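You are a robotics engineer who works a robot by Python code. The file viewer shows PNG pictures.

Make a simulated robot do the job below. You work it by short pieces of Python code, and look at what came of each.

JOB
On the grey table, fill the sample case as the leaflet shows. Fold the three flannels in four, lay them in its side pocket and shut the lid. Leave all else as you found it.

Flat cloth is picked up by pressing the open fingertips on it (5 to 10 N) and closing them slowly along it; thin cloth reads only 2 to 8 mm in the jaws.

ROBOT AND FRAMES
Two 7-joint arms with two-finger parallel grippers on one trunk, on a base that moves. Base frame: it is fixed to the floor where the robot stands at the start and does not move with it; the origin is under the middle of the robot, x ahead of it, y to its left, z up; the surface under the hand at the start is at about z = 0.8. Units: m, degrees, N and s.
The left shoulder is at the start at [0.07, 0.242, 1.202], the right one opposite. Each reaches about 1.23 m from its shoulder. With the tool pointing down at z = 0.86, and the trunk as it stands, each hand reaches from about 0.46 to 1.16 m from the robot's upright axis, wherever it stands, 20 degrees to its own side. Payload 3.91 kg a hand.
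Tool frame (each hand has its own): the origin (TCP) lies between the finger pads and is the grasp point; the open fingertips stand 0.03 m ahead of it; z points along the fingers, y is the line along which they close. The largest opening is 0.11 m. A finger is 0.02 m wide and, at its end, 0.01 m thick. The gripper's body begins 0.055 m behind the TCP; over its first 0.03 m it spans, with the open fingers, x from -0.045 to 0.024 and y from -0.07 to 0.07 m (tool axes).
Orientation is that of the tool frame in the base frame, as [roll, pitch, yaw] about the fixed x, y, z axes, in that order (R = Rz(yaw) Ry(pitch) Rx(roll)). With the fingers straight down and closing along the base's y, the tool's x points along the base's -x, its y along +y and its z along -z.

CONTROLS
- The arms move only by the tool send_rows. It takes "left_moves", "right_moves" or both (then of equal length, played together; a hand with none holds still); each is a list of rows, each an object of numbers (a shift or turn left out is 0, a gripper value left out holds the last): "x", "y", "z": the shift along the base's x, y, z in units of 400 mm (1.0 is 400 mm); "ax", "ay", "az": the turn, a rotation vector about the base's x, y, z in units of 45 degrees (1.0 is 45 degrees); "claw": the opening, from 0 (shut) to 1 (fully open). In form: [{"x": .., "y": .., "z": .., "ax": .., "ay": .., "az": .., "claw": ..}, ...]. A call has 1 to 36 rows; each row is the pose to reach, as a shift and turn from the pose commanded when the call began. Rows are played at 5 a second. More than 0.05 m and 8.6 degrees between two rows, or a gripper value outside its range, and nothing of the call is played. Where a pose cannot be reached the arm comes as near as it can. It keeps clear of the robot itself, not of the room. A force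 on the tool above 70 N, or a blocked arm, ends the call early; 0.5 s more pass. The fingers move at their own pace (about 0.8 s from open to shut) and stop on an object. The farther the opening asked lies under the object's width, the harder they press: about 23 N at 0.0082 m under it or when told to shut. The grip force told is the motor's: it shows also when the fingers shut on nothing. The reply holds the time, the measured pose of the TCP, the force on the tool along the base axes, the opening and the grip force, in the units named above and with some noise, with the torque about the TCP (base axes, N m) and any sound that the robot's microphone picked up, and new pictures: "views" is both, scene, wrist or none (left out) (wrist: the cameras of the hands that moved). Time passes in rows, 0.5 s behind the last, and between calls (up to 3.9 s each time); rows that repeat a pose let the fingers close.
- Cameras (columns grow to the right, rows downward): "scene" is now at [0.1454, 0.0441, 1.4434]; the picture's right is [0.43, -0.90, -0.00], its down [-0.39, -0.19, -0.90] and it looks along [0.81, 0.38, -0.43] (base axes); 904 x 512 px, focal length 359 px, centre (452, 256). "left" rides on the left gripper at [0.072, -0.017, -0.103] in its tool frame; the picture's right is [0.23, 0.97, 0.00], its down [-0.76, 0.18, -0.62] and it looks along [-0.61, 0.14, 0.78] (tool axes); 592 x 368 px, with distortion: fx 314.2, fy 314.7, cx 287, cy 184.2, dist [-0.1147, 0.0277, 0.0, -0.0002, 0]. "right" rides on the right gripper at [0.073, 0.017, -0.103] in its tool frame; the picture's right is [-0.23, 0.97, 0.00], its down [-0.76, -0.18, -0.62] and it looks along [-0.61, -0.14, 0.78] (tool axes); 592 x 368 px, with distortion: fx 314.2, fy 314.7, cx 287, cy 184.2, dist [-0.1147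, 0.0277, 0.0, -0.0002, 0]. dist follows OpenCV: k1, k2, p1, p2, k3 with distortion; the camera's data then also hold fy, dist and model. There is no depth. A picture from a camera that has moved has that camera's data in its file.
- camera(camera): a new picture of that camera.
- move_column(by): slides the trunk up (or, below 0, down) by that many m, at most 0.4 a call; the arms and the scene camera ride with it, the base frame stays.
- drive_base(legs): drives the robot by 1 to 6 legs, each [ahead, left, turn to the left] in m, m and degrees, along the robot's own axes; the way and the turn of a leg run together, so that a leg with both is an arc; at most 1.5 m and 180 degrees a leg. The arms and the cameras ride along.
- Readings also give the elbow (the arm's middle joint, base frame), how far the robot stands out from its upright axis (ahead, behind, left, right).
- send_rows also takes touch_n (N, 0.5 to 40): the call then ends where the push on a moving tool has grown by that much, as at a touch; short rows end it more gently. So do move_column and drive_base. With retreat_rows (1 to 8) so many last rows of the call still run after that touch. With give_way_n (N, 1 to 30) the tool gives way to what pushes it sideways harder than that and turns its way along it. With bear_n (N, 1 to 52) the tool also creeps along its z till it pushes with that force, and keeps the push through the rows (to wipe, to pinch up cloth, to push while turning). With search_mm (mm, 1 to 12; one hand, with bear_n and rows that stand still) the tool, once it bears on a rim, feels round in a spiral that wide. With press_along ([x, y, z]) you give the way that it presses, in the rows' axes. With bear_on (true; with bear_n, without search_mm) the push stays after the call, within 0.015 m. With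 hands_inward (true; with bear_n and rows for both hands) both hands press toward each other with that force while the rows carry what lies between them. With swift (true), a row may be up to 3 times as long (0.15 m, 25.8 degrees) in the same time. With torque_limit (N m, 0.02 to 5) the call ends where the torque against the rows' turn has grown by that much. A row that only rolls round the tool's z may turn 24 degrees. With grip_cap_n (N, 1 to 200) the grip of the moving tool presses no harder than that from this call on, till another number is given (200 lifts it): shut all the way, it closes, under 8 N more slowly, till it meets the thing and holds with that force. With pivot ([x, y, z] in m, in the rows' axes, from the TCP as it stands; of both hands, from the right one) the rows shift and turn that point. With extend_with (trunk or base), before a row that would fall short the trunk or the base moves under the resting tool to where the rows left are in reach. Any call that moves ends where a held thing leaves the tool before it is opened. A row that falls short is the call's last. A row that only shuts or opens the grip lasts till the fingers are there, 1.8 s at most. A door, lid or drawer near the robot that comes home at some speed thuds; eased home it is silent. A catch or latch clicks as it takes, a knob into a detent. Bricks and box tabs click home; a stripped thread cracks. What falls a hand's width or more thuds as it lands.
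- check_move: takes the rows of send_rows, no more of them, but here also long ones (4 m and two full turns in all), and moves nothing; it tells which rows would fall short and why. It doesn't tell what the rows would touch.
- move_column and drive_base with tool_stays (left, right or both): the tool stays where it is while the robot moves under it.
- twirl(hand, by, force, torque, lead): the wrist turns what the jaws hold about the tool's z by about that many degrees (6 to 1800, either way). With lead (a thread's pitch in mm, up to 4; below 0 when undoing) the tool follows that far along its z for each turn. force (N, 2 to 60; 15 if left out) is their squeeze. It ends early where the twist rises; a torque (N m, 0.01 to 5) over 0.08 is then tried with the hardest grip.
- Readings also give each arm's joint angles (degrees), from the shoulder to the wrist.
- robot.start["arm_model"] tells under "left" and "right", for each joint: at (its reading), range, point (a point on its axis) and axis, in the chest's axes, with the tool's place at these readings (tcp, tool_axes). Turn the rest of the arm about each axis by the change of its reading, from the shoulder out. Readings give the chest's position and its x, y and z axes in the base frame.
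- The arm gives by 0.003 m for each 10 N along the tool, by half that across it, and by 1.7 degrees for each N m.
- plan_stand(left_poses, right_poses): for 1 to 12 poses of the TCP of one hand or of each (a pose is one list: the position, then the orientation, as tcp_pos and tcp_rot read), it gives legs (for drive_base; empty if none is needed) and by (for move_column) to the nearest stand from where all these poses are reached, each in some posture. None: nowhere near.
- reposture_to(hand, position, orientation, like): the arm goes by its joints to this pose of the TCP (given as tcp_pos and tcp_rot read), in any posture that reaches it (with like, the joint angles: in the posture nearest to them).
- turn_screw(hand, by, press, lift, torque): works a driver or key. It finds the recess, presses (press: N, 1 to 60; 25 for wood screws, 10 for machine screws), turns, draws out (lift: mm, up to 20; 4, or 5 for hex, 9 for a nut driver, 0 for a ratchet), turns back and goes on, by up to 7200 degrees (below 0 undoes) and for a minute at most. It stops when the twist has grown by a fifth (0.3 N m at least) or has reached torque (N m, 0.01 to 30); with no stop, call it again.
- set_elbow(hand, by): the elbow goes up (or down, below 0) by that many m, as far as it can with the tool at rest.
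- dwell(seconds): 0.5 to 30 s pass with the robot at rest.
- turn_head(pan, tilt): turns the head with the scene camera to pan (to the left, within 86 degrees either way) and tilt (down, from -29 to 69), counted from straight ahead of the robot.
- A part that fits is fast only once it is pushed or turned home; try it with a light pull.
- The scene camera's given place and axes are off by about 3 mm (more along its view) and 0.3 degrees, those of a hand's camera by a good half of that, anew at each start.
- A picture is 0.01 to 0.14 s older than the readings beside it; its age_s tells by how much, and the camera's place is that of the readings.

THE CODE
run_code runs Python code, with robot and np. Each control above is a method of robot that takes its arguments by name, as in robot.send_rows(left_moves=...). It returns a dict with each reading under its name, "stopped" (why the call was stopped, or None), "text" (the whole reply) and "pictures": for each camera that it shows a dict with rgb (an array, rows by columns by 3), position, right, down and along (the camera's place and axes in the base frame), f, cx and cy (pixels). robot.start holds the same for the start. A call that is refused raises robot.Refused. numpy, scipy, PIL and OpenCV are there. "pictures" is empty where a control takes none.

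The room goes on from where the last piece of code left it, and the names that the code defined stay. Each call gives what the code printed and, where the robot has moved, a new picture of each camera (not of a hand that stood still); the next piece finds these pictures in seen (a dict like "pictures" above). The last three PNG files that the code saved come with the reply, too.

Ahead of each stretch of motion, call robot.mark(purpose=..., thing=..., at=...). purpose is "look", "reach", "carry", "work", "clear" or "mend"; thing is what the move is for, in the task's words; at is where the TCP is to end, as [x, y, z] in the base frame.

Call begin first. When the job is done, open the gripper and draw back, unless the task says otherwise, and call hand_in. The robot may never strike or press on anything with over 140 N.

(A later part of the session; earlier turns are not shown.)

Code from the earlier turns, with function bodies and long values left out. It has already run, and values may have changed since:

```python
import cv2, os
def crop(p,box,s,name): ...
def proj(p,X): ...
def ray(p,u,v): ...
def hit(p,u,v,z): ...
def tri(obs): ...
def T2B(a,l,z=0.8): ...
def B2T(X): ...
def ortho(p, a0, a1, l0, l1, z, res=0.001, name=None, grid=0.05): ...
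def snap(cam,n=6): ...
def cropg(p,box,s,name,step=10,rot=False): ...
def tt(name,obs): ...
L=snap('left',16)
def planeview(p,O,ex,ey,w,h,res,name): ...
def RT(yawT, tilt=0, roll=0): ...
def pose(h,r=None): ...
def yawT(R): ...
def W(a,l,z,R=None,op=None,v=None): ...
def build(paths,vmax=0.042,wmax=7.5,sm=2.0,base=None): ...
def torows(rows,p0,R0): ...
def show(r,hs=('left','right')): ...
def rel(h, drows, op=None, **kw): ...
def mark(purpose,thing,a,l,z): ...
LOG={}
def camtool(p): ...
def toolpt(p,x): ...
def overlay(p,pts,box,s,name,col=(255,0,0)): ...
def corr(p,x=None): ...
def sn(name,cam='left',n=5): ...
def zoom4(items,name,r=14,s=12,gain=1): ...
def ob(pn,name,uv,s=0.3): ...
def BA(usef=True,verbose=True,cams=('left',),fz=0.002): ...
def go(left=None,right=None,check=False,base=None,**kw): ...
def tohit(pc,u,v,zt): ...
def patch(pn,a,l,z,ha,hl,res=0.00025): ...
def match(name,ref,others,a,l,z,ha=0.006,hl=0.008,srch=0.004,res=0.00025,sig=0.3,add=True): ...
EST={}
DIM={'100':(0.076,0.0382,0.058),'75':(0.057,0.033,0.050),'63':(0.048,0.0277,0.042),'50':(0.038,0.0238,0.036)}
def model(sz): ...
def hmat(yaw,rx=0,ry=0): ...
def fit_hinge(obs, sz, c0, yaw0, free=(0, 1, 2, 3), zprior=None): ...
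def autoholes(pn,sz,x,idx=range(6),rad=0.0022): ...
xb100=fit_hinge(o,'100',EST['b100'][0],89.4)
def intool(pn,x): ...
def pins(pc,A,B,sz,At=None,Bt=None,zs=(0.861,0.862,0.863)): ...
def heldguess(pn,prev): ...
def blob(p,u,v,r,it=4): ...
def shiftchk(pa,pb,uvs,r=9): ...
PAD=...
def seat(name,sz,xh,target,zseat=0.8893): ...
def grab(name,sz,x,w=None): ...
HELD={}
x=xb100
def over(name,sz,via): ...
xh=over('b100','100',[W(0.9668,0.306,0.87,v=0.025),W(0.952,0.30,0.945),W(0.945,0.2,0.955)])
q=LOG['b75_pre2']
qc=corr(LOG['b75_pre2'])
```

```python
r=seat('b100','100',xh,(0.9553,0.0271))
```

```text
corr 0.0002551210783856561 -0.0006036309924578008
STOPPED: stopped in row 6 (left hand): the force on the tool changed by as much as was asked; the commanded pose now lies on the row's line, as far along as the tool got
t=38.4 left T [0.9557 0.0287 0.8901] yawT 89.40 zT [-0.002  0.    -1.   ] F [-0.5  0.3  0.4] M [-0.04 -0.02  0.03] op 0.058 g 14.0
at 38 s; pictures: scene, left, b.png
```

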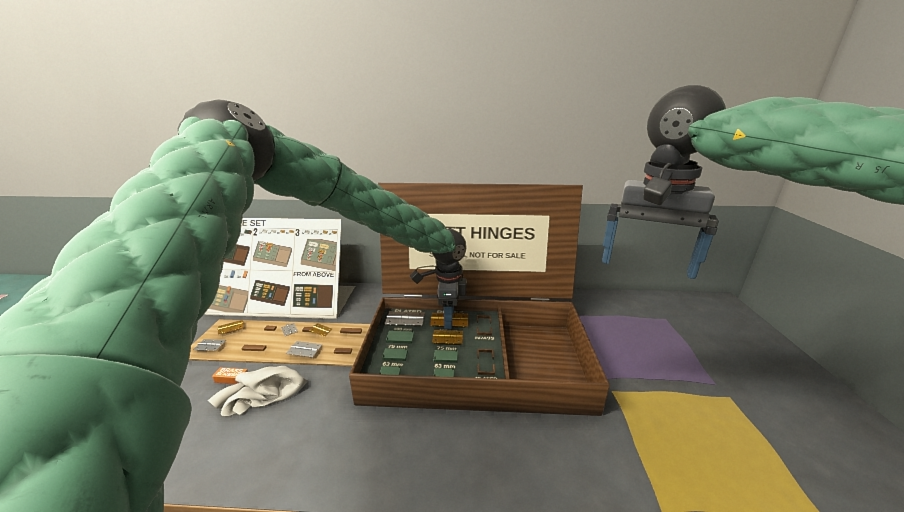

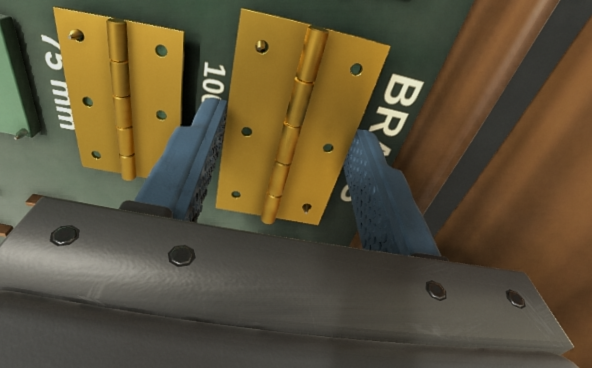

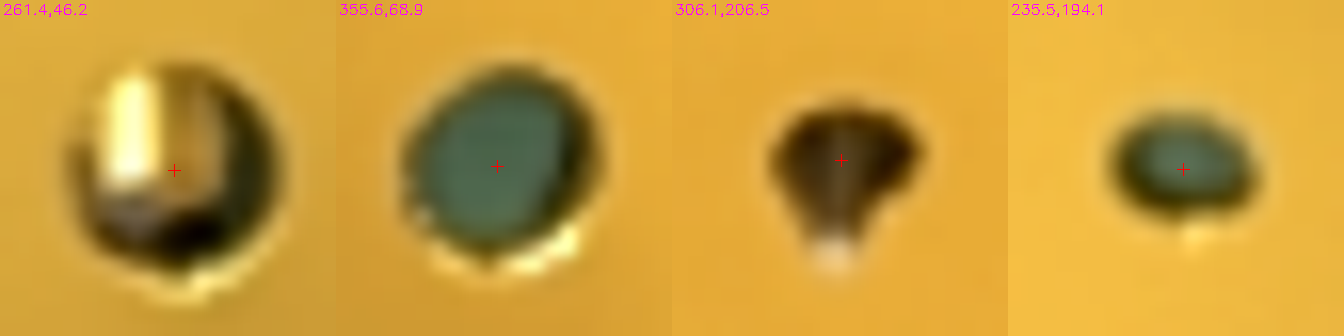

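```python
q=LOG['b75_grip']
o=[('b75_grip',i,*blob(q,u,v,5)) for i,(u,v) in [(2,(479,66)),(1,(538,76)),(5,(449,136)),(4,(502,142)),(3,(551,148))]]
x=fit_hinge(o,'75',EST['p75'][0],81.9)
mark('clear','100 mm brass hinge',0.955,0.028,0.95)
r=rel('left',[(0,0,0,0.067)])
mark('reach','75 mm plated hinge',x[0],x[1],0.8408)
r=go(left=[W(0.9553,0.0287,0.91,v=0.025),W(0.945,0.07,0.95),W(0.89,0.33,0.945,RT(x[3]),0.066),W(x[0],x[1],0.895),W(x[0],x[1],0.865,v=0.03),W(x[0],x[1],0.8408,v=0.015)])
ok=grab('p75','75',x)
```

```text
75 fit [ 0.8774  0.4048  0.8153 82.2342  0.      0.    ] rms 0.10
t=39.1 left T [0.9551 0.029  0.89  ] yawT 89.40 zT [-0.003  0.    -1.   ] F [-0.1  0.2  0.2] M [-0.02 -0.01  0.01] op 0.067 g 0.2
t=42.6 left T [0.8776 0.4045 0.8403] yawT 82.50 zT [ 0.001 -0.004 -1.   ] F [-0.1  0.1 -0.1] M [-0.02 -0.    0.01] op 0.067 g 0.0
75 fit [ 0.8769  0.4043  0.8149 82.1757  0.      0.    ] rms 0.07
(array([-0.0002, -0.0007,  0.0254]), np.float64(-0.32427429439394473))
t=43.7 left T [0.8779 0.4044 0.8401] yawT 82.00 zT [-0.003 -0.007 -1.   ] F [-0.2  0.1  1.3] M [-0.03  0.    0.01] op 0.0498 g 13.9
75 fit [ 0.8776  0.4036  0.815  82.0892 -0.3082  0.1623] rms 0.07
(array([-0.0007, -0.0001,  0.0251]), np.float64(0.08924858737023555))
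at 44 s; pictures: scene, left
```

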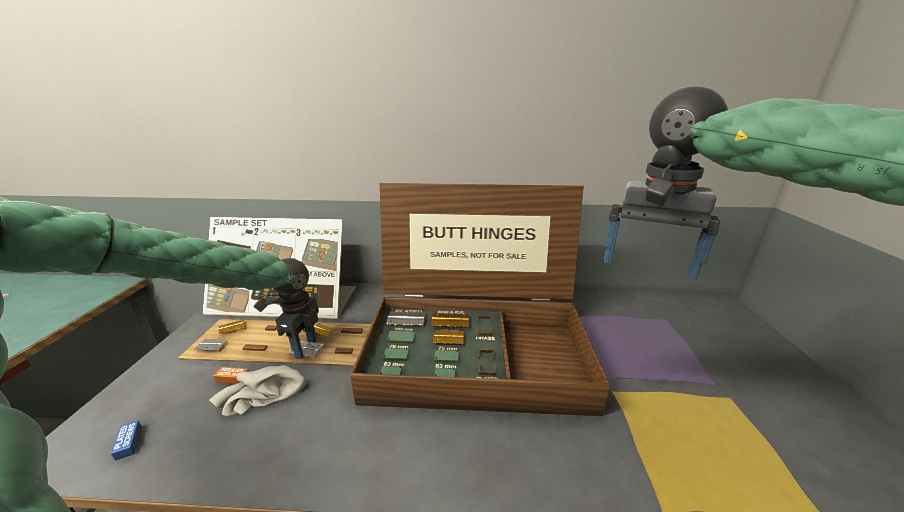

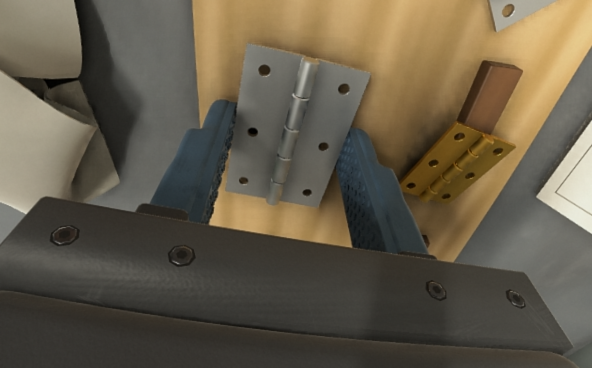

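```python
PAD['p75']=(0.8817,0.148)
xh=over('p75','75',[W(0.8779,0.4044,0.87,v=0.025),W(0.878,0.33,0.945),W(0.878,0.25,0.95)])
pins(corr(LOG['p100_pre2']),(86.4,19),(163.3,149),'75',(78.1,22.5),(159.7,156))
match('x','p100_pre2',['p75_pre2'],0.9185,0.165,0.854,0.004,0.009,add=False)
match('x','p100_pre2',['p75_pre2'],0.8485,0.164,0.854,0.005,0.009,add=False)
x100=fit_hinge(autoholes('p75_pre2','100',np.array([0.956,0.148,0.8637,89.7,0,0]),(1,3,4)),'100',(0.956,0.148,0.8637),89.7)
print(xh)
```

```text
t=46.8 left T [0.8814 0.1485 0.8986] yawT 89.30 zT [-0.004 -0.002 -1.   ] F [-0.1  0.5 -1.1] M [-0.07 -0.01  0.01] op 0.0498 g 14.4
75 fit [ 0.8815  0.1476  0.8734 89.4233  0.      0.    ] rms 0.13
(array([-0.0008,  0.0002,  0.0252]), np.float64(0.12326247845453508))
75 z=0.861 centre [0.881  0.1478 0.861 ] len 0.0666 (want 0.0659) yaw 89.38 tips [0.8807 0.1472 0.8665] 0.0672
75 z=0.862 centre [0.8814 0.1483 0.862 ] len 0.0661 (want 0.0659) yaw 89.38 tips [0.8811 0.1477 0.8675] 0.0667
75 z=0.863 centre [0.8819 0.1488 0.863 ] len 0.0656 (want 0.0659) yaw 89.38 tips [0.8816 0.1483 0.8685] 0.0661
x p75_pre2 score 0.97 shift mm 0.49 0.17
x p75_pre2 score 0.99 shift mm 0.45 0.18
100 fit [ 0.9566  0.1483  0.8641 89.8711  0.      0.    ] rms 0.03
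[ 0.8815  0.1476  0.8734 89.4233  0.      0.    ]
at 47 s; pictures: scene, left, b.png
```

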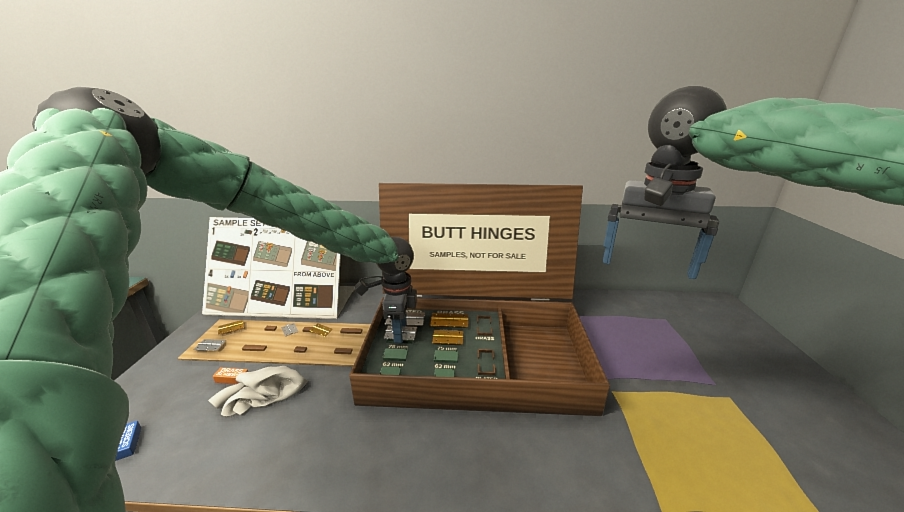

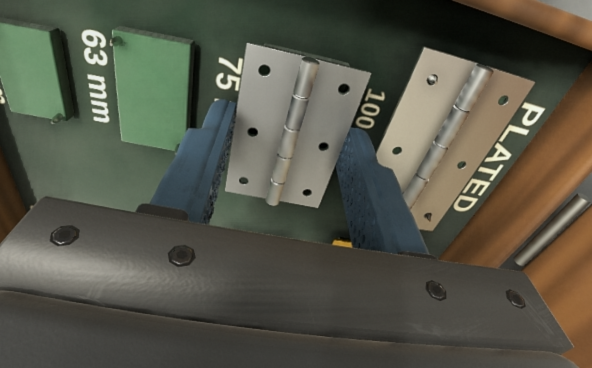

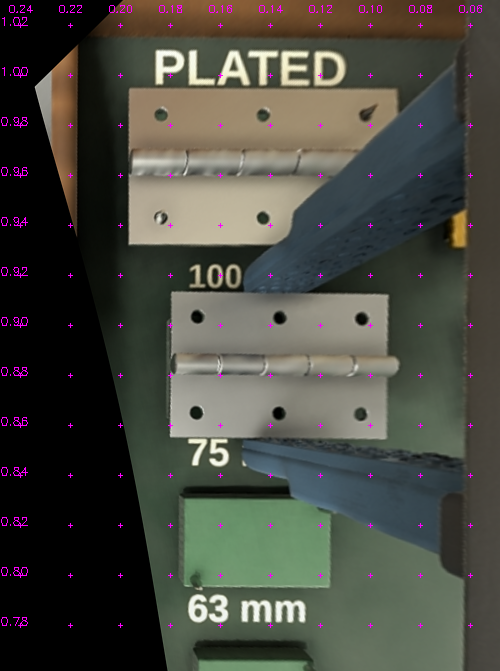

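```python
r=seat('p75','75',xh,(0.8819,0.1486))
```

```text
corr 0.0004264761282954943 0.0009860789403562664
t=48.2 left T [0.8822 0.1501 0.8891] yawT 89.30 zT [-0.005 -0.003 -1.   ] F [-1.6  1.   4.4] M [-0.06  0.15 -0.02] op 0.0498 g 14.1
at 48 s; pictures: scene, left, b.png
```

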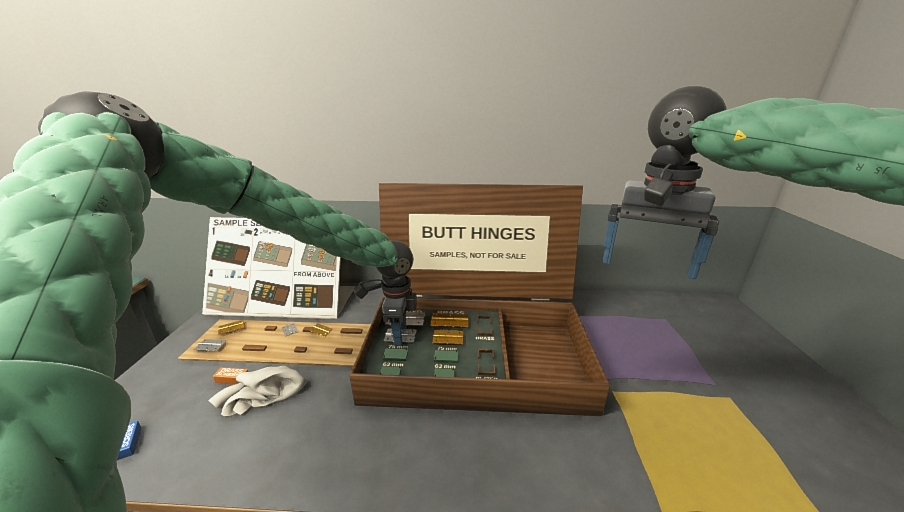

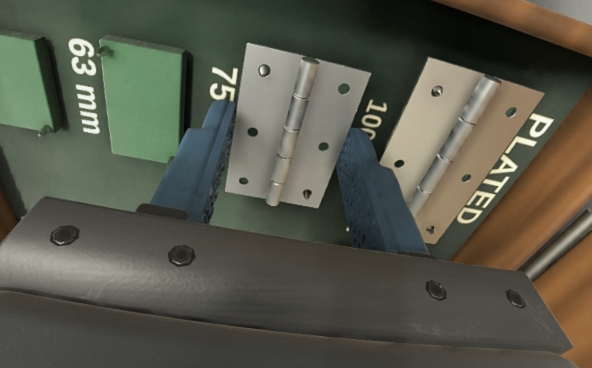

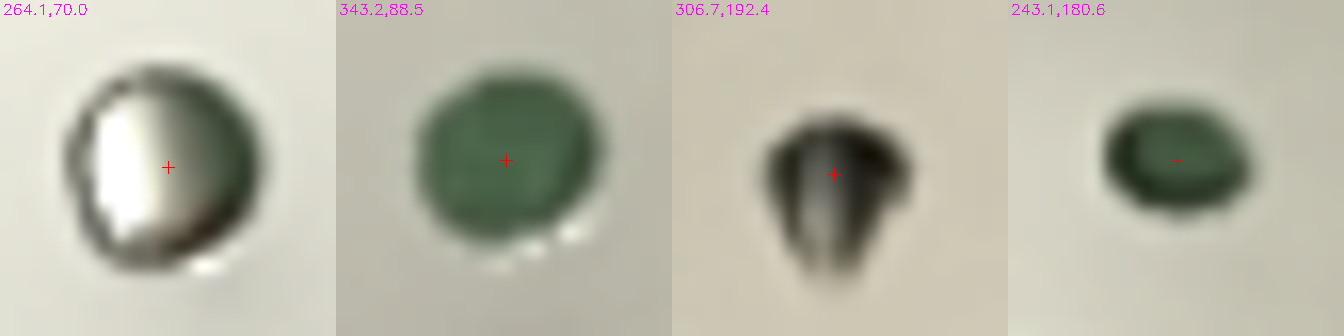

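```python
o=[('L0',i,*blob(L,u,v,1.5)) for i,(u,v) in [(5,(471.5,8.3)),(4,(486,6.7)),(3,(500.5,5))]]
x=fit_hinge(o,'63',(0.885,0.67,0.8152),90,free=(0,1,3))
mark('clear','75 mm plated hinge',0.882,0.15,0.95)
r=rel('left',[(0,0,0.002,0.059)])
mark('reach','63 mm plated hinge',x[0],x[1],0.8408)
r=go(left=[W(0.882,0.15,0.91,v=0.025),W(0.882,0.19,0.95),W(x[0],x[1]-0.09,0.93,RT(x[3]),0.058),W(x[0],x[1]-0.002,0.885)])
p=sn('p63_hover')
x=fit_hinge(autoholes('p63_hover','63',x),'63',x[:3],x[3])
```

```text
63 fit [ 0.8825  0.6659  0.8152 90.0573  0.      0.    ] rms 0.08
t=49.0 left T [0.8813 0.1502 0.8881] yawT 89.80 zT [ 0.002 -0.003 -1.   ] F [ 0.2  0.4 -0.1] M [-0.05  0.03  0.01] op 0.0587 g 0.1
t=52.7 left T [0.8832 0.6641 0.8852] yawT 90.10 zT [-0.009 -0.002 -1.   ] F [ 0.4  0.7 -0.2] M [-0.09  0.05  0.  ] op 0.0587 g 0.1
63 fit [ 0.8818  0.6663  0.8209 89.0901  0.      0.    ] rms 0.90
at 53 s; pictures: scene, left
```

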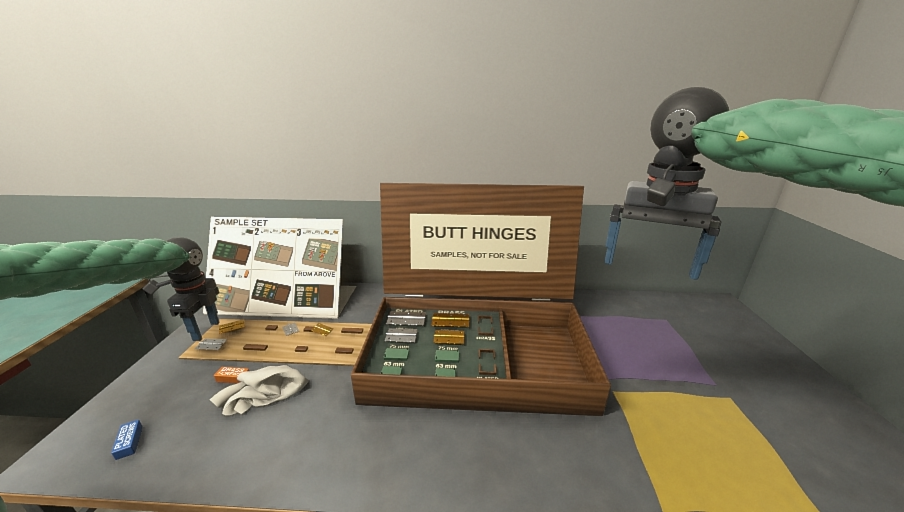

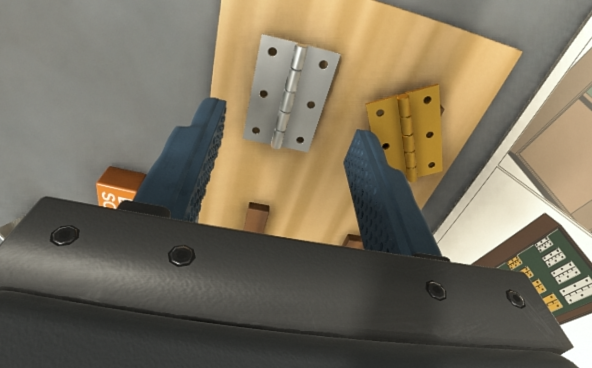

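```python
pc=corr(LOG['p63_hover'])
hs=[blob(pc,u,v,4) for u,v in [(272,51),(263,93),(256,130),(323,64),(311,104),(300,140)]]
Q=np.array([B2T(hit(pc,*h,0.8152)) for h in hs]); print(Q,Q[0]-Q[2],Q[3]-Q[5],Q[3:].mean(0)-Q[:3].mean(0))
cropg(pc,(220,10,480,210),5,'a.png')
q=LOG['p75_pre2']; zoom4([(q,117,41),(q,177,146),(q,57,118)]+[(LOG['p75_set'],105,52),(LOG['p75_set'],46,129),(LOG['b75_set'],106,47),(LOG['b75_set'],171,155),(LOG['b75_set'],45,123)],'b.png',r=10,s=16,gain=1.6)
```

```text
[[0.8685 0.6871 0.8152]
 [0.8684 0.663  0.8152]
 [0.8682 0.6391 0.8152]
 [0.8962 0.6868 0.8152]
 [0.8961 0.6629 0.8152]
 [0.896  0.6389 0.8152]] [0.0003 0.048  0.    ] [0.0003 0.0479 0.    ] [ 0.0278 -0.0002  0.    ]
at 53 s; pictures: a.png, b.png
```

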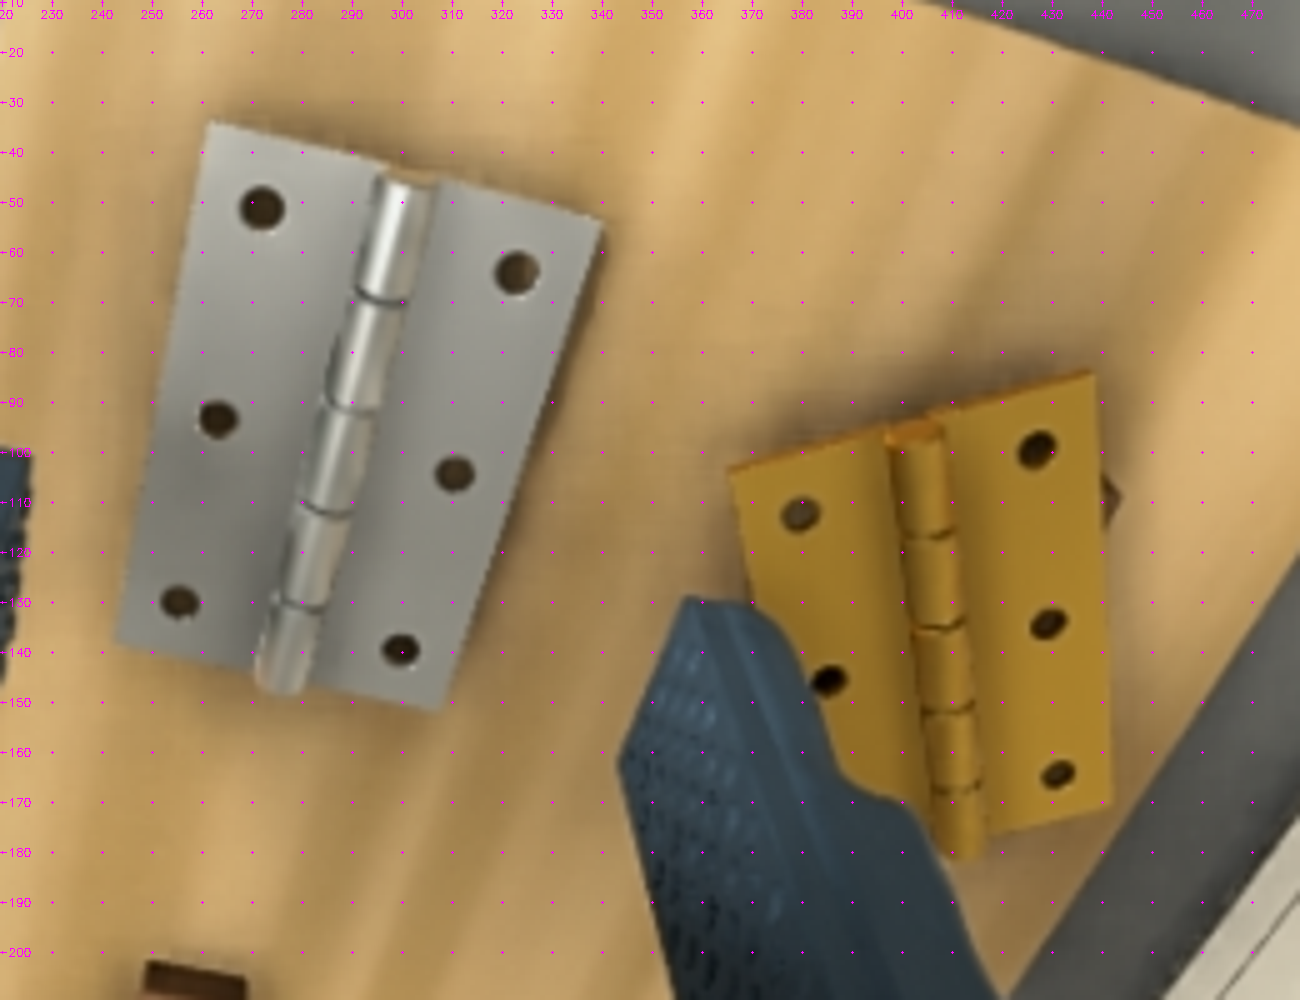

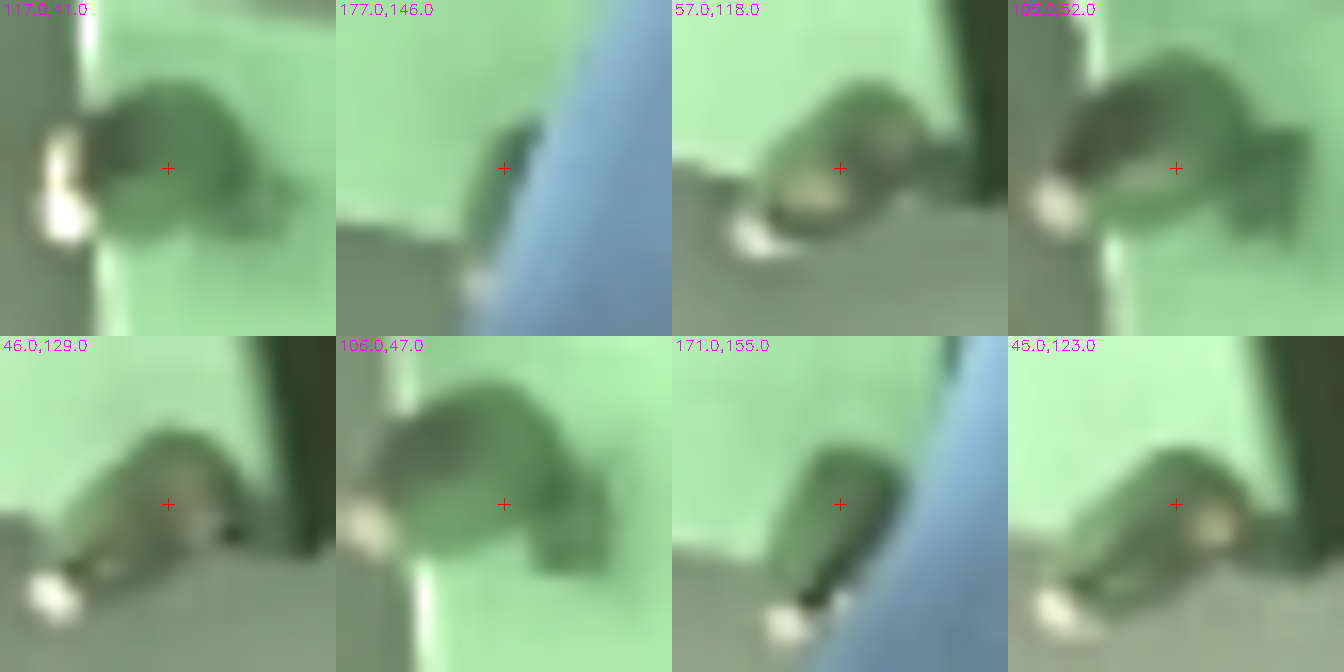

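```python
_auto=autoholes
def autoholes(pn,sz,x,idx=range(6),rad=0.0022):
    pc=corr(LOG[pn]); g=pc['rgb'].astype(np.float32).mean(2); D=cv2.GaussianBlur(g,(0,0),7)-cv2.GaussianBlur(g,(0,0),2.5)
    best=None
    X=T2B(*x[:3])+hmat(*x[3:]).apply(model(sz))[list(idx)]
    for da in np.arange(-.004,.0041,.0005):
        for dl in np.arange(-.004,.0041,.0005):
            uv=np.round(proj(pc,X+T2B(da,dl,0))).astype(int); uv[:,0]=uv[:,0].clip(0,591); uv[:,1]=uv[:,1].clip(0,367)
            s=np.clip(D[uv[:,1],uv[:,0]],-10,25).sum()-1500*np.hypot(da,dl)
            if best is None or s>best[0]: best=(s,da,dl)
    x=np.array(x,float); x[0]+=best[1]; x[1]+=best[2]
    return _auto(pn,sz,x,idx,rad)
x=fit_hinge(autoholes('p63_hover','63',np.array([0.8822,0.663,0.8152,89.65,0,0])),'63',(0.8822,0.663,0.8152),89.65)
o=[('p63_hover',i,*blob(pc,u,v,3.5)) for i,(u,v) in [(0,(379.5,112)),(3,(427,99.5)),(4,(429,134)),(5,(431,164.5))]]
xb63=fit_hinge(o,'63',(0.96,0.655,0.8152),121); fit_hinge(o,'63',(0.96,0.655,0.8152),121,range(6))
r=go(left=[W(x[0],x[1],0.862,RT(x[3]),0.056,v=0.03),W(x[0],x[1],0.8408,v=0.015)])
ok=grab('p63','63',x)
```

```text
63 fit [ 0.8822  0.6629  0.8152 89.6466  0.      0.    ] rms 0.08
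63 fit [  0.9614   0.6549   0.8154 121.8467   0.       0.    ] rms 0.11
63 fit [  0.9609   0.6553   0.8163 121.8155   0.4364   0.42  ] rms 0.07
t=54.2 left T [0.8822 0.6622 0.8403] yawT 89.60 zT [-0.005 -0.002 -1.   ] F [0.  0.3 0.1] M [-0.04  0.01  0.  ] op 0.0558 g 0.0
63 fit [ 0.8822  0.6631  0.815  89.671   0.      0.    ] rms 0.09
(array([0.0009, 0.0001, 0.0253]), np.float64(0.0710217713863841))
t=55.2 left T [0.8824 0.6632 0.8412] yawT 89.60 zT [-0.009 -0.003 -1.   ] F [-1.2  0.4  3.3] M [-0.05 -0.01  0.  ] op 0.0418 g 13.7
63 fit [ 0.8821  0.6633  0.815  89.7312 -0.1019  0.1569] rms 0.08
(array([ 0.0002, -0.    ,  0.0262]), np.float64(0.13123986173387436))
at 55 s; pictures: scene, left
```

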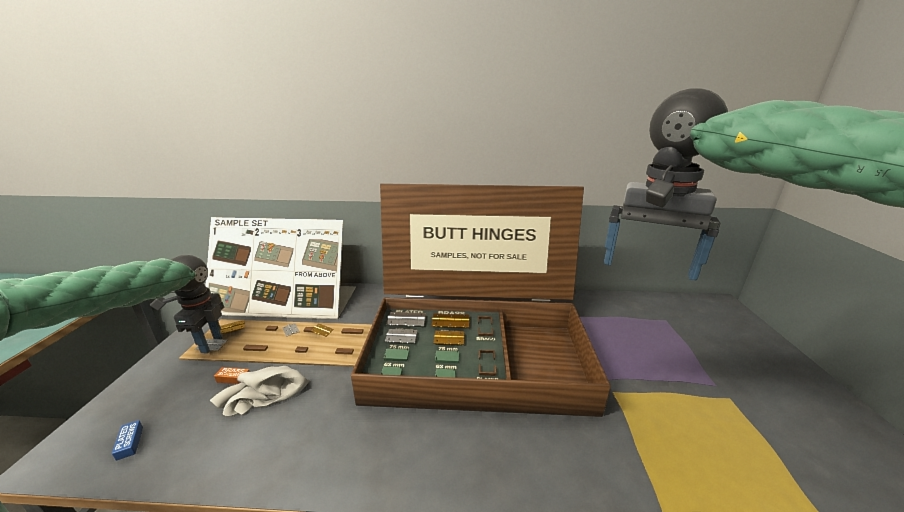

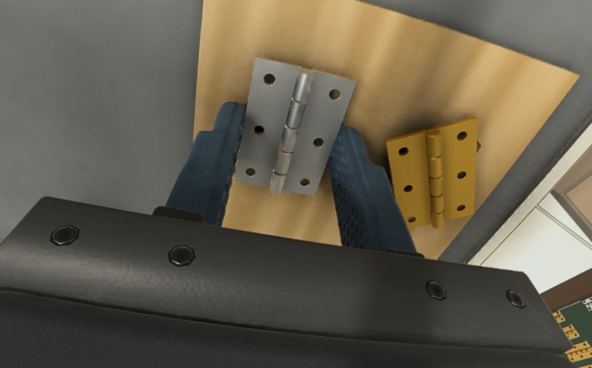

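```python
PAD['p63']=(0.8157,0.149)
xh=over('p63','63',[W(0.882,0.663,0.865,v=0.025),W(0.875,0.58,0.915),W(0.84,0.3,0.95)])
qc=corr(LOG['p75_pre2'])
for z in (0.862,0.8625): print(B2T(hit(qc,117.5,40.2,z))+[0.0277/2-0.00013,-0.024,0], B2T(hit(qc,58.9,116.2,z))+[-0.0238/2,0.019,0])
match('x','p75_pre2',['p63_pre2'],0.8485,0.165,0.854,0.004,0.008,add=False)
match('x','p75_pre2',['p63_pre2'],0.7865,0.165,0.854,0.004,0.008,add=False)
x75=fit_hinge(autoholes('p63_pre2','75',np.array([0.882,0.149,0.864,89.7,0,0]),(1,3,4)),'75',(0.882,0.149,0.864),89.7)
print(xh)
```

```text
t=59.1 left T [0.815  0.1478 0.8992] yawT 89.60 zT [-0.    -0.003 -1.   ] F [ 0.2  0.  -0.5] M [-0.01  0.03  0.01] op 0.0418 g 14.1
63 fit [ 0.815   0.1481  0.8731 89.6543  0.      0.    ] rms 0.08
(array([0.0004, 0.0001, 0.0261]), np.float64(0.054269689059680104))
[0.8156 0.1488 0.862 ] [0.7561 0.149  0.862 ]
[0.8158 0.149  0.8625] [0.7565 0.1493 0.8625]
x p63_pre2 score 0.99 shift mm 0.04 0.22
x p63_pre2 score 0.98 shift mm 0.16 0.22
75 fit [ 0.8823  0.1494  0.864  89.69    0.      0.    ] rms 0.05
[ 0.815   0.1481  0.8731 89.6543  0.      0.    ]
at 59 s; pictures: scene, left, b.png
```

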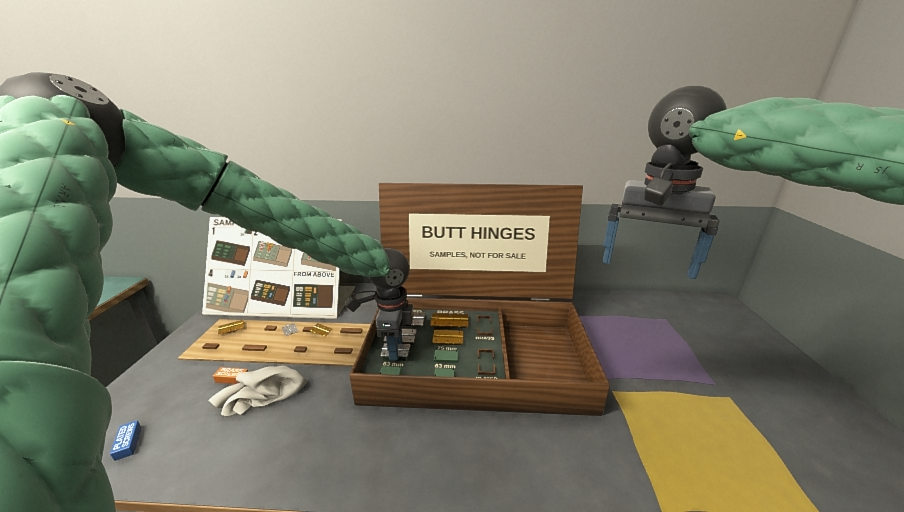

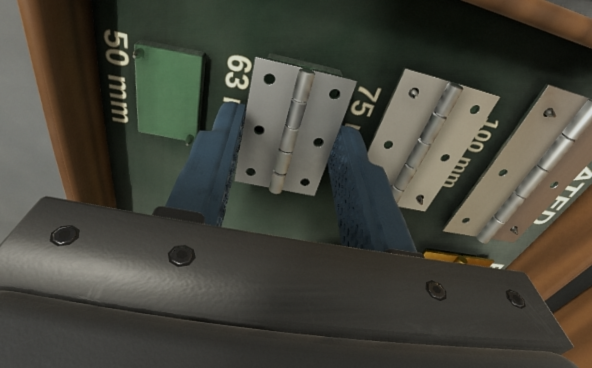

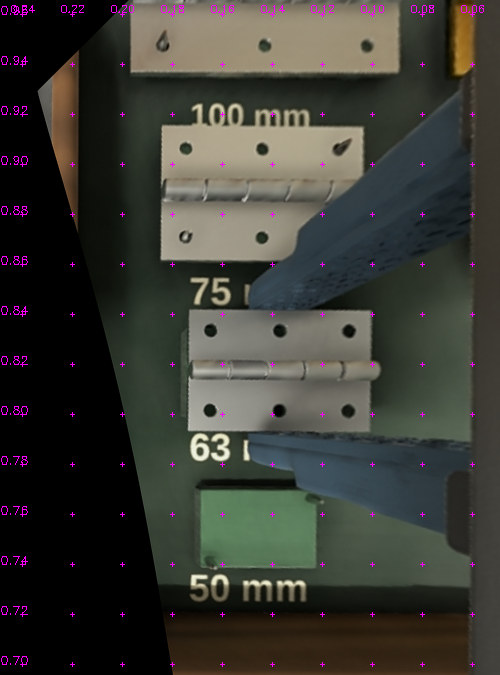

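```python
r=seat('p63','63',xh,(0.8157,0.1492))
```

```text
corr 0.0006627741021942857 0.001114307151114019
STOPPED: stopped in row 6 (left hand): the force on the tool changed by as much as was asked; the commanded pose now lies on the row's line, as far along as the tool got
t=60.9 left T [0.8165 0.1495 0.8902] yawT 89.60 zT [-0.    -0.003 -1.   ] F [-0.1  0.1  0.4] M [0.01 0.01 0.  ] op 0.0418 g 13.3
at 61 s; pictures: scene, left, b.png
```

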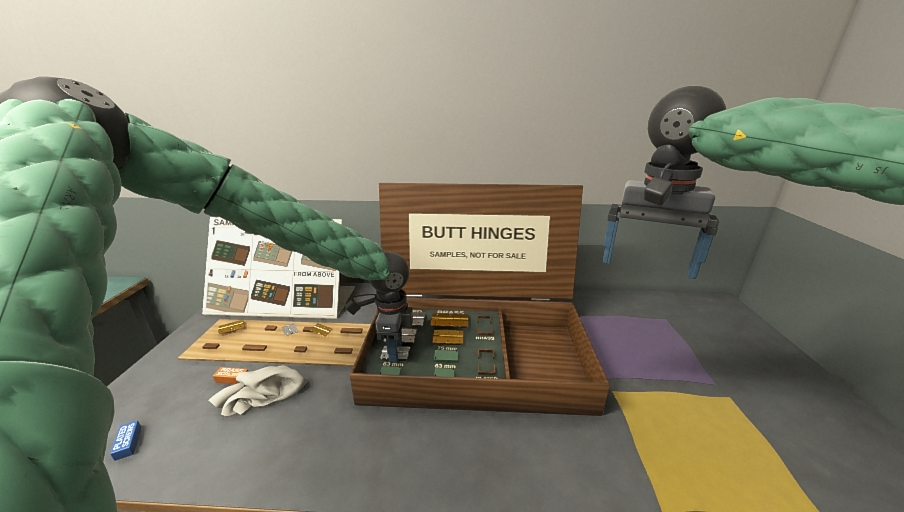

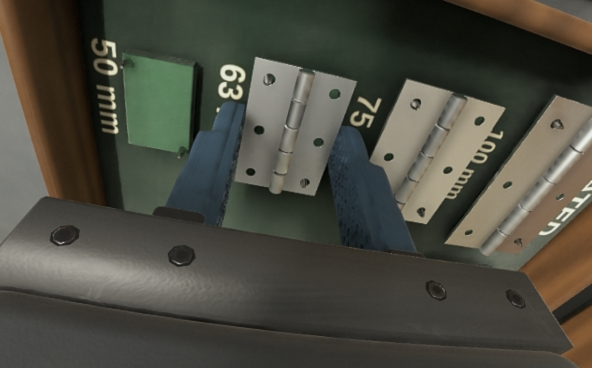

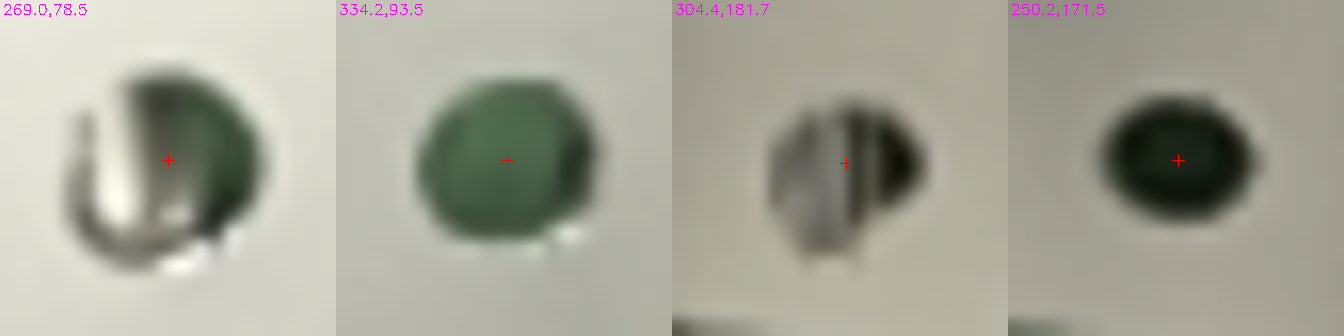

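```python
q=LOG['p63_grip']
o=[('p63_grip',i,*blob(q,u,v,4.3)) for i,(u,v) in [(0,(403,151)),(1,(408,188)),(2,(412,219)),(3,(461,135)),(4,(461,174)),(5,(461,207))]]
x=fit_hinge(o,'63',xb63[:3],xb63[3])
for pn,uv in (('p63_grip',(481,146)),('p63_hover',(444,109)),('p63_hover',(440.5,114)),('p63_hover',(440,104.5))):
    X=hit(corr(LOG[pn]),*uv,0.8135); print(hmat(x[3]).inv().apply(X-T2B(*x[:3])))
cropg(q,(360,100,520,240),7,'a.png')
```

```text
63 fit [  0.9612   0.6549   0.8149 121.6856   0.       0.    ] rms 0.05
[0.0139 0.0241 0.0014]
[0.0137 0.0244 0.0014]
[0.011  0.0222 0.0014]
[0.0174 0.0221 0.0014]
at 61 s; pictures: a.png
```

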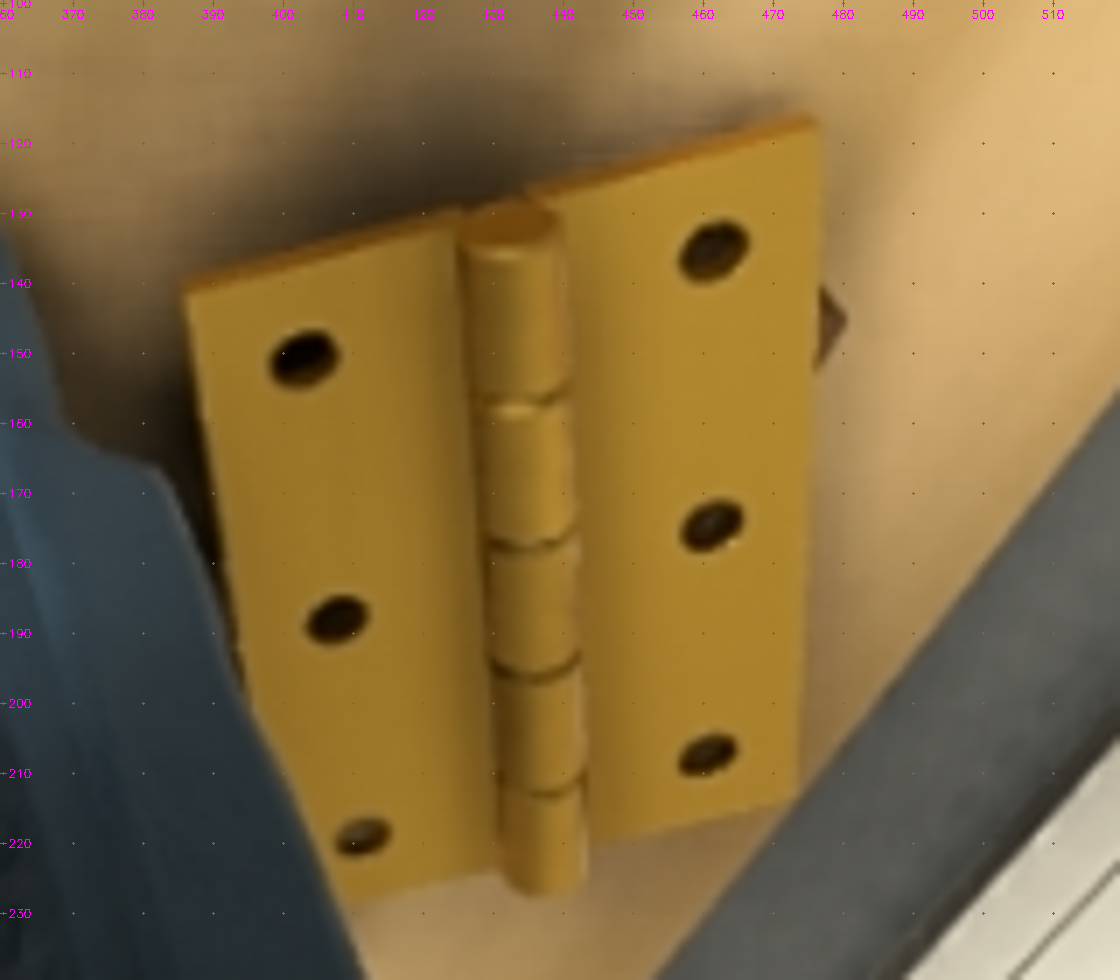

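```python
mark('clear','63 mm plated hinge',0.816,0.15,0.95)
r=rel('left',[(0,0,0,0.051)])
g=B2T(T2B(*x[:3])+hmat(x[3]).apply([-0.005,0,0]))
mark('reach','63 mm brass hinge',g[0],g[1],0.8408)
r=go(left=[W(0.816,0.1495,0.91,v=0.025),W(0.825,0.19,0.95),W(g[0]-0.02,g[1]-0.08,0.93,RT(x[3]),0.058),W(g[0],g[1],0.89),W(g[0],g[1],0.865,v=0.03),W(g[0],g[1],0.841,v=0.015)])
ok=grab('b63','63',x)
```

```text
t=61.4 left T [0.816  0.1496 0.8903] yawT 89.60 zT [-0.002 -0.003 -1.   ] F [-0.1 -0.1  0.2] M [ 0.01 -0.01  0.01] op 0.0517 g 0.0
t=65.5 left T [0.965  0.6513 0.8395] yawT 121.70 zT [-0.001 -0.002 -1.   ] F [0.  0.3 0.2] M [-0.04 -0.    0.  ] op 0.0578 g 0.1
63 fit [  0.9614   0.6551   0.8154 121.7584   0.       0.    ] rms 0.09
(array([ 0.0051, -0.001 ,  0.0241]), np.float64(0.058382240748898084))
t=67.2 left T [0.9651 0.6509 0.84  ] yawT 121.60 zT [-0.004 -0.    -1.   ] F [ 0.9 -0.   1.3] M [-0.    0.04 -0.01] op 0.0418 g 13.9
63 fit [  0.9615   0.6565   0.8161 122.0259  -0.3982   0.5616] rms 0.07
(array([ 0.0066, -0.    ,  0.0239]), np.float64(0.4259454654303312))
at 67 s; pictures: scene, left
```

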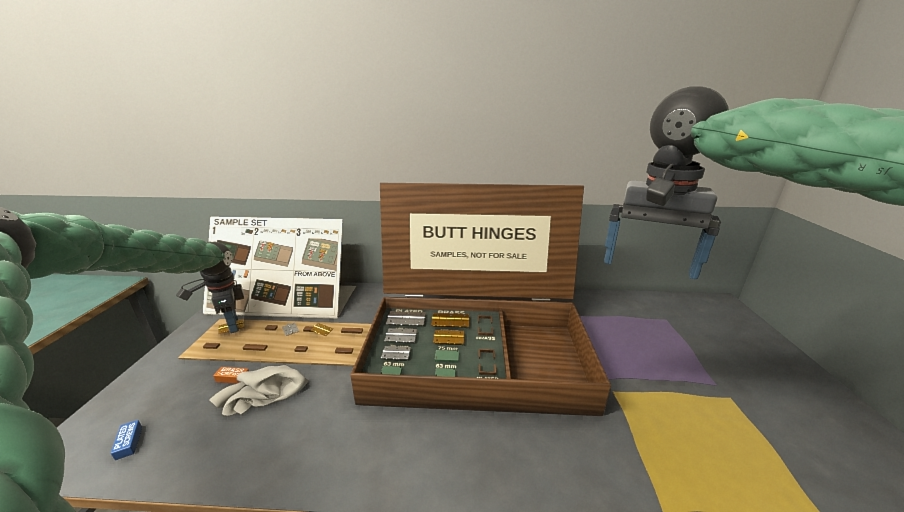

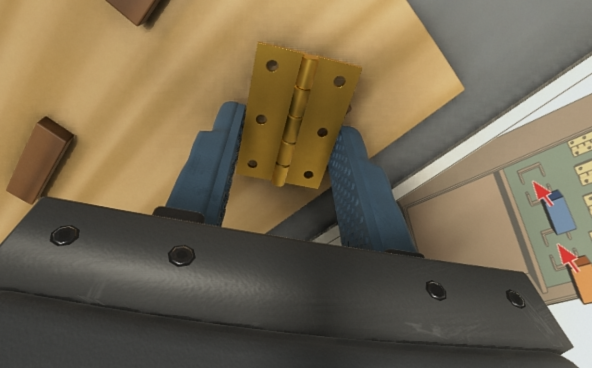

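```python
PAD['b63']=(0.8149,0.0283)
xh=over('b63','63',[W(0.964,0.651,0.865,v=0.025),W(0.93,0.57,0.92),W(0.85,0.28,0.955,RT(95))])
qc=corr(LOG['b75_pre2'])
match('x','b75_pre2',['b63_pre2'],0.848,0.045,0.854,0.004,0.008,add=False)
match('x','b75_pre2',['b63_pre2'],0.786,0.045,0.854,0.004,0.008,add=False)
x75=fit_hinge(autoholes('b63_pre2','75',np.array([0.882,0.028,0.864,89.7,0,0]),(1,3,4)),'75',(0.882,0.028,0.864),89.7)
print(xh)
```

```text
t=72.6 left T [0.8139 0.0218 0.8974] yawT 89.50 zT [-0.002  0.    -1.   ] F [ 0.1 -0.  -0.6] M [-0.    0.02  0.  ] op 0.0418 g 14.0
63 fit [ 0.8138  0.0281  0.8727 89.7077  0.      0.    ] rms 0.05
(array([ 0.0063, -0.0001,  0.0247]), np.float64(0.20767740896948794))
x b63_pre2 score 0.98 shift mm 0.15 0.15
x b63_pre2 score 0.98 shift mm 0.18 0.19
75 fit [ 0.8815  0.0277  0.8644 89.6796  0.      0.    ] rms 0.07
[ 0.8138  0.0281  0.8727 89.7077  0.      0.    ]
at 73 s; pictures: scene, left, b.png
```

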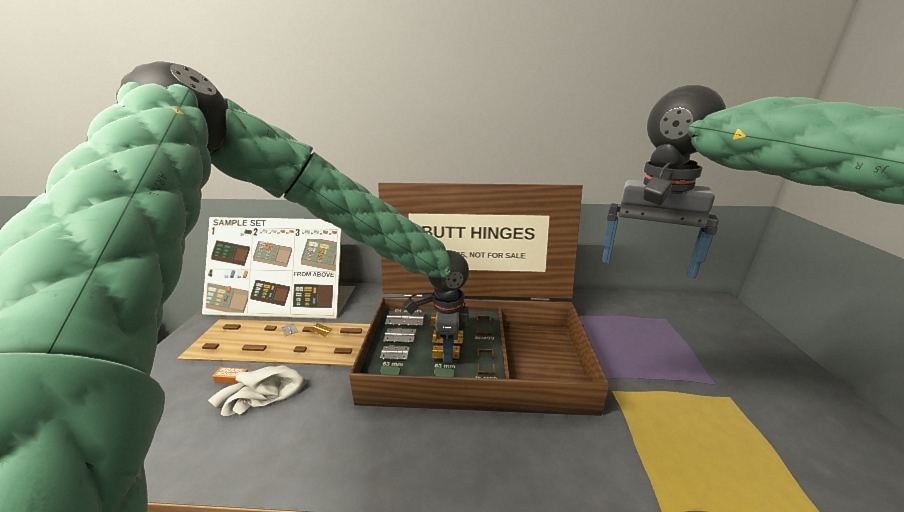

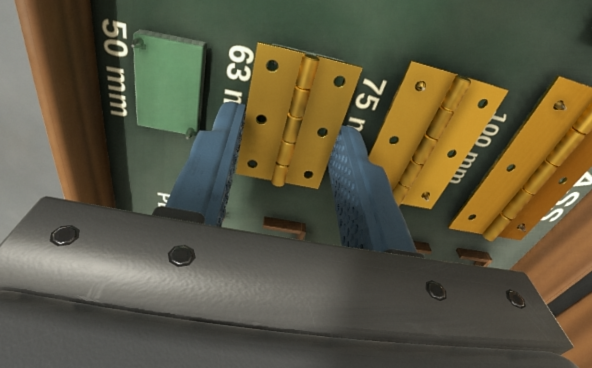

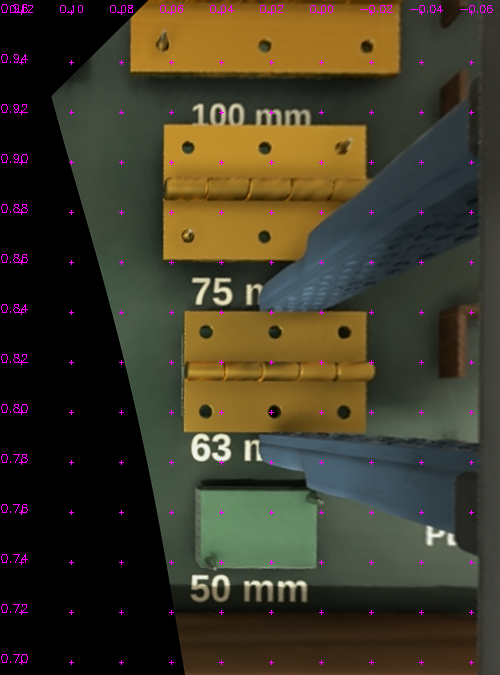

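```python
r=seat('b63','63',xh,(0.8146,0.0281),zseat=0.8882)
# the two small hinges, from earlier pictures
q=LOG['p75_grip']; cropg(q,(380,0,560,220),5,'a.png')
q=LOG['b75_grip']; cropg(q,(400,170,592,280),7,'c.png')
```

```text
corr 0.0007529684839905348 -3.605602381922396e-05
STOPPED: stopped in row 6 (left hand): the force on the tool changed by as much as was asked; the commanded pose now lies on the row's line, as far along as the tool got
t=74.5 left T [0.8151 0.0216 0.8889] yawT 89.50 zT [-0.002  0.    -1.   ] F [ 0.   0.1 -0.3] M [-0.04 -0.01  0.  ] op 0.0418 g 13.7
at 75 s; pictures: scene, left, b.png, a.png, c.png
```

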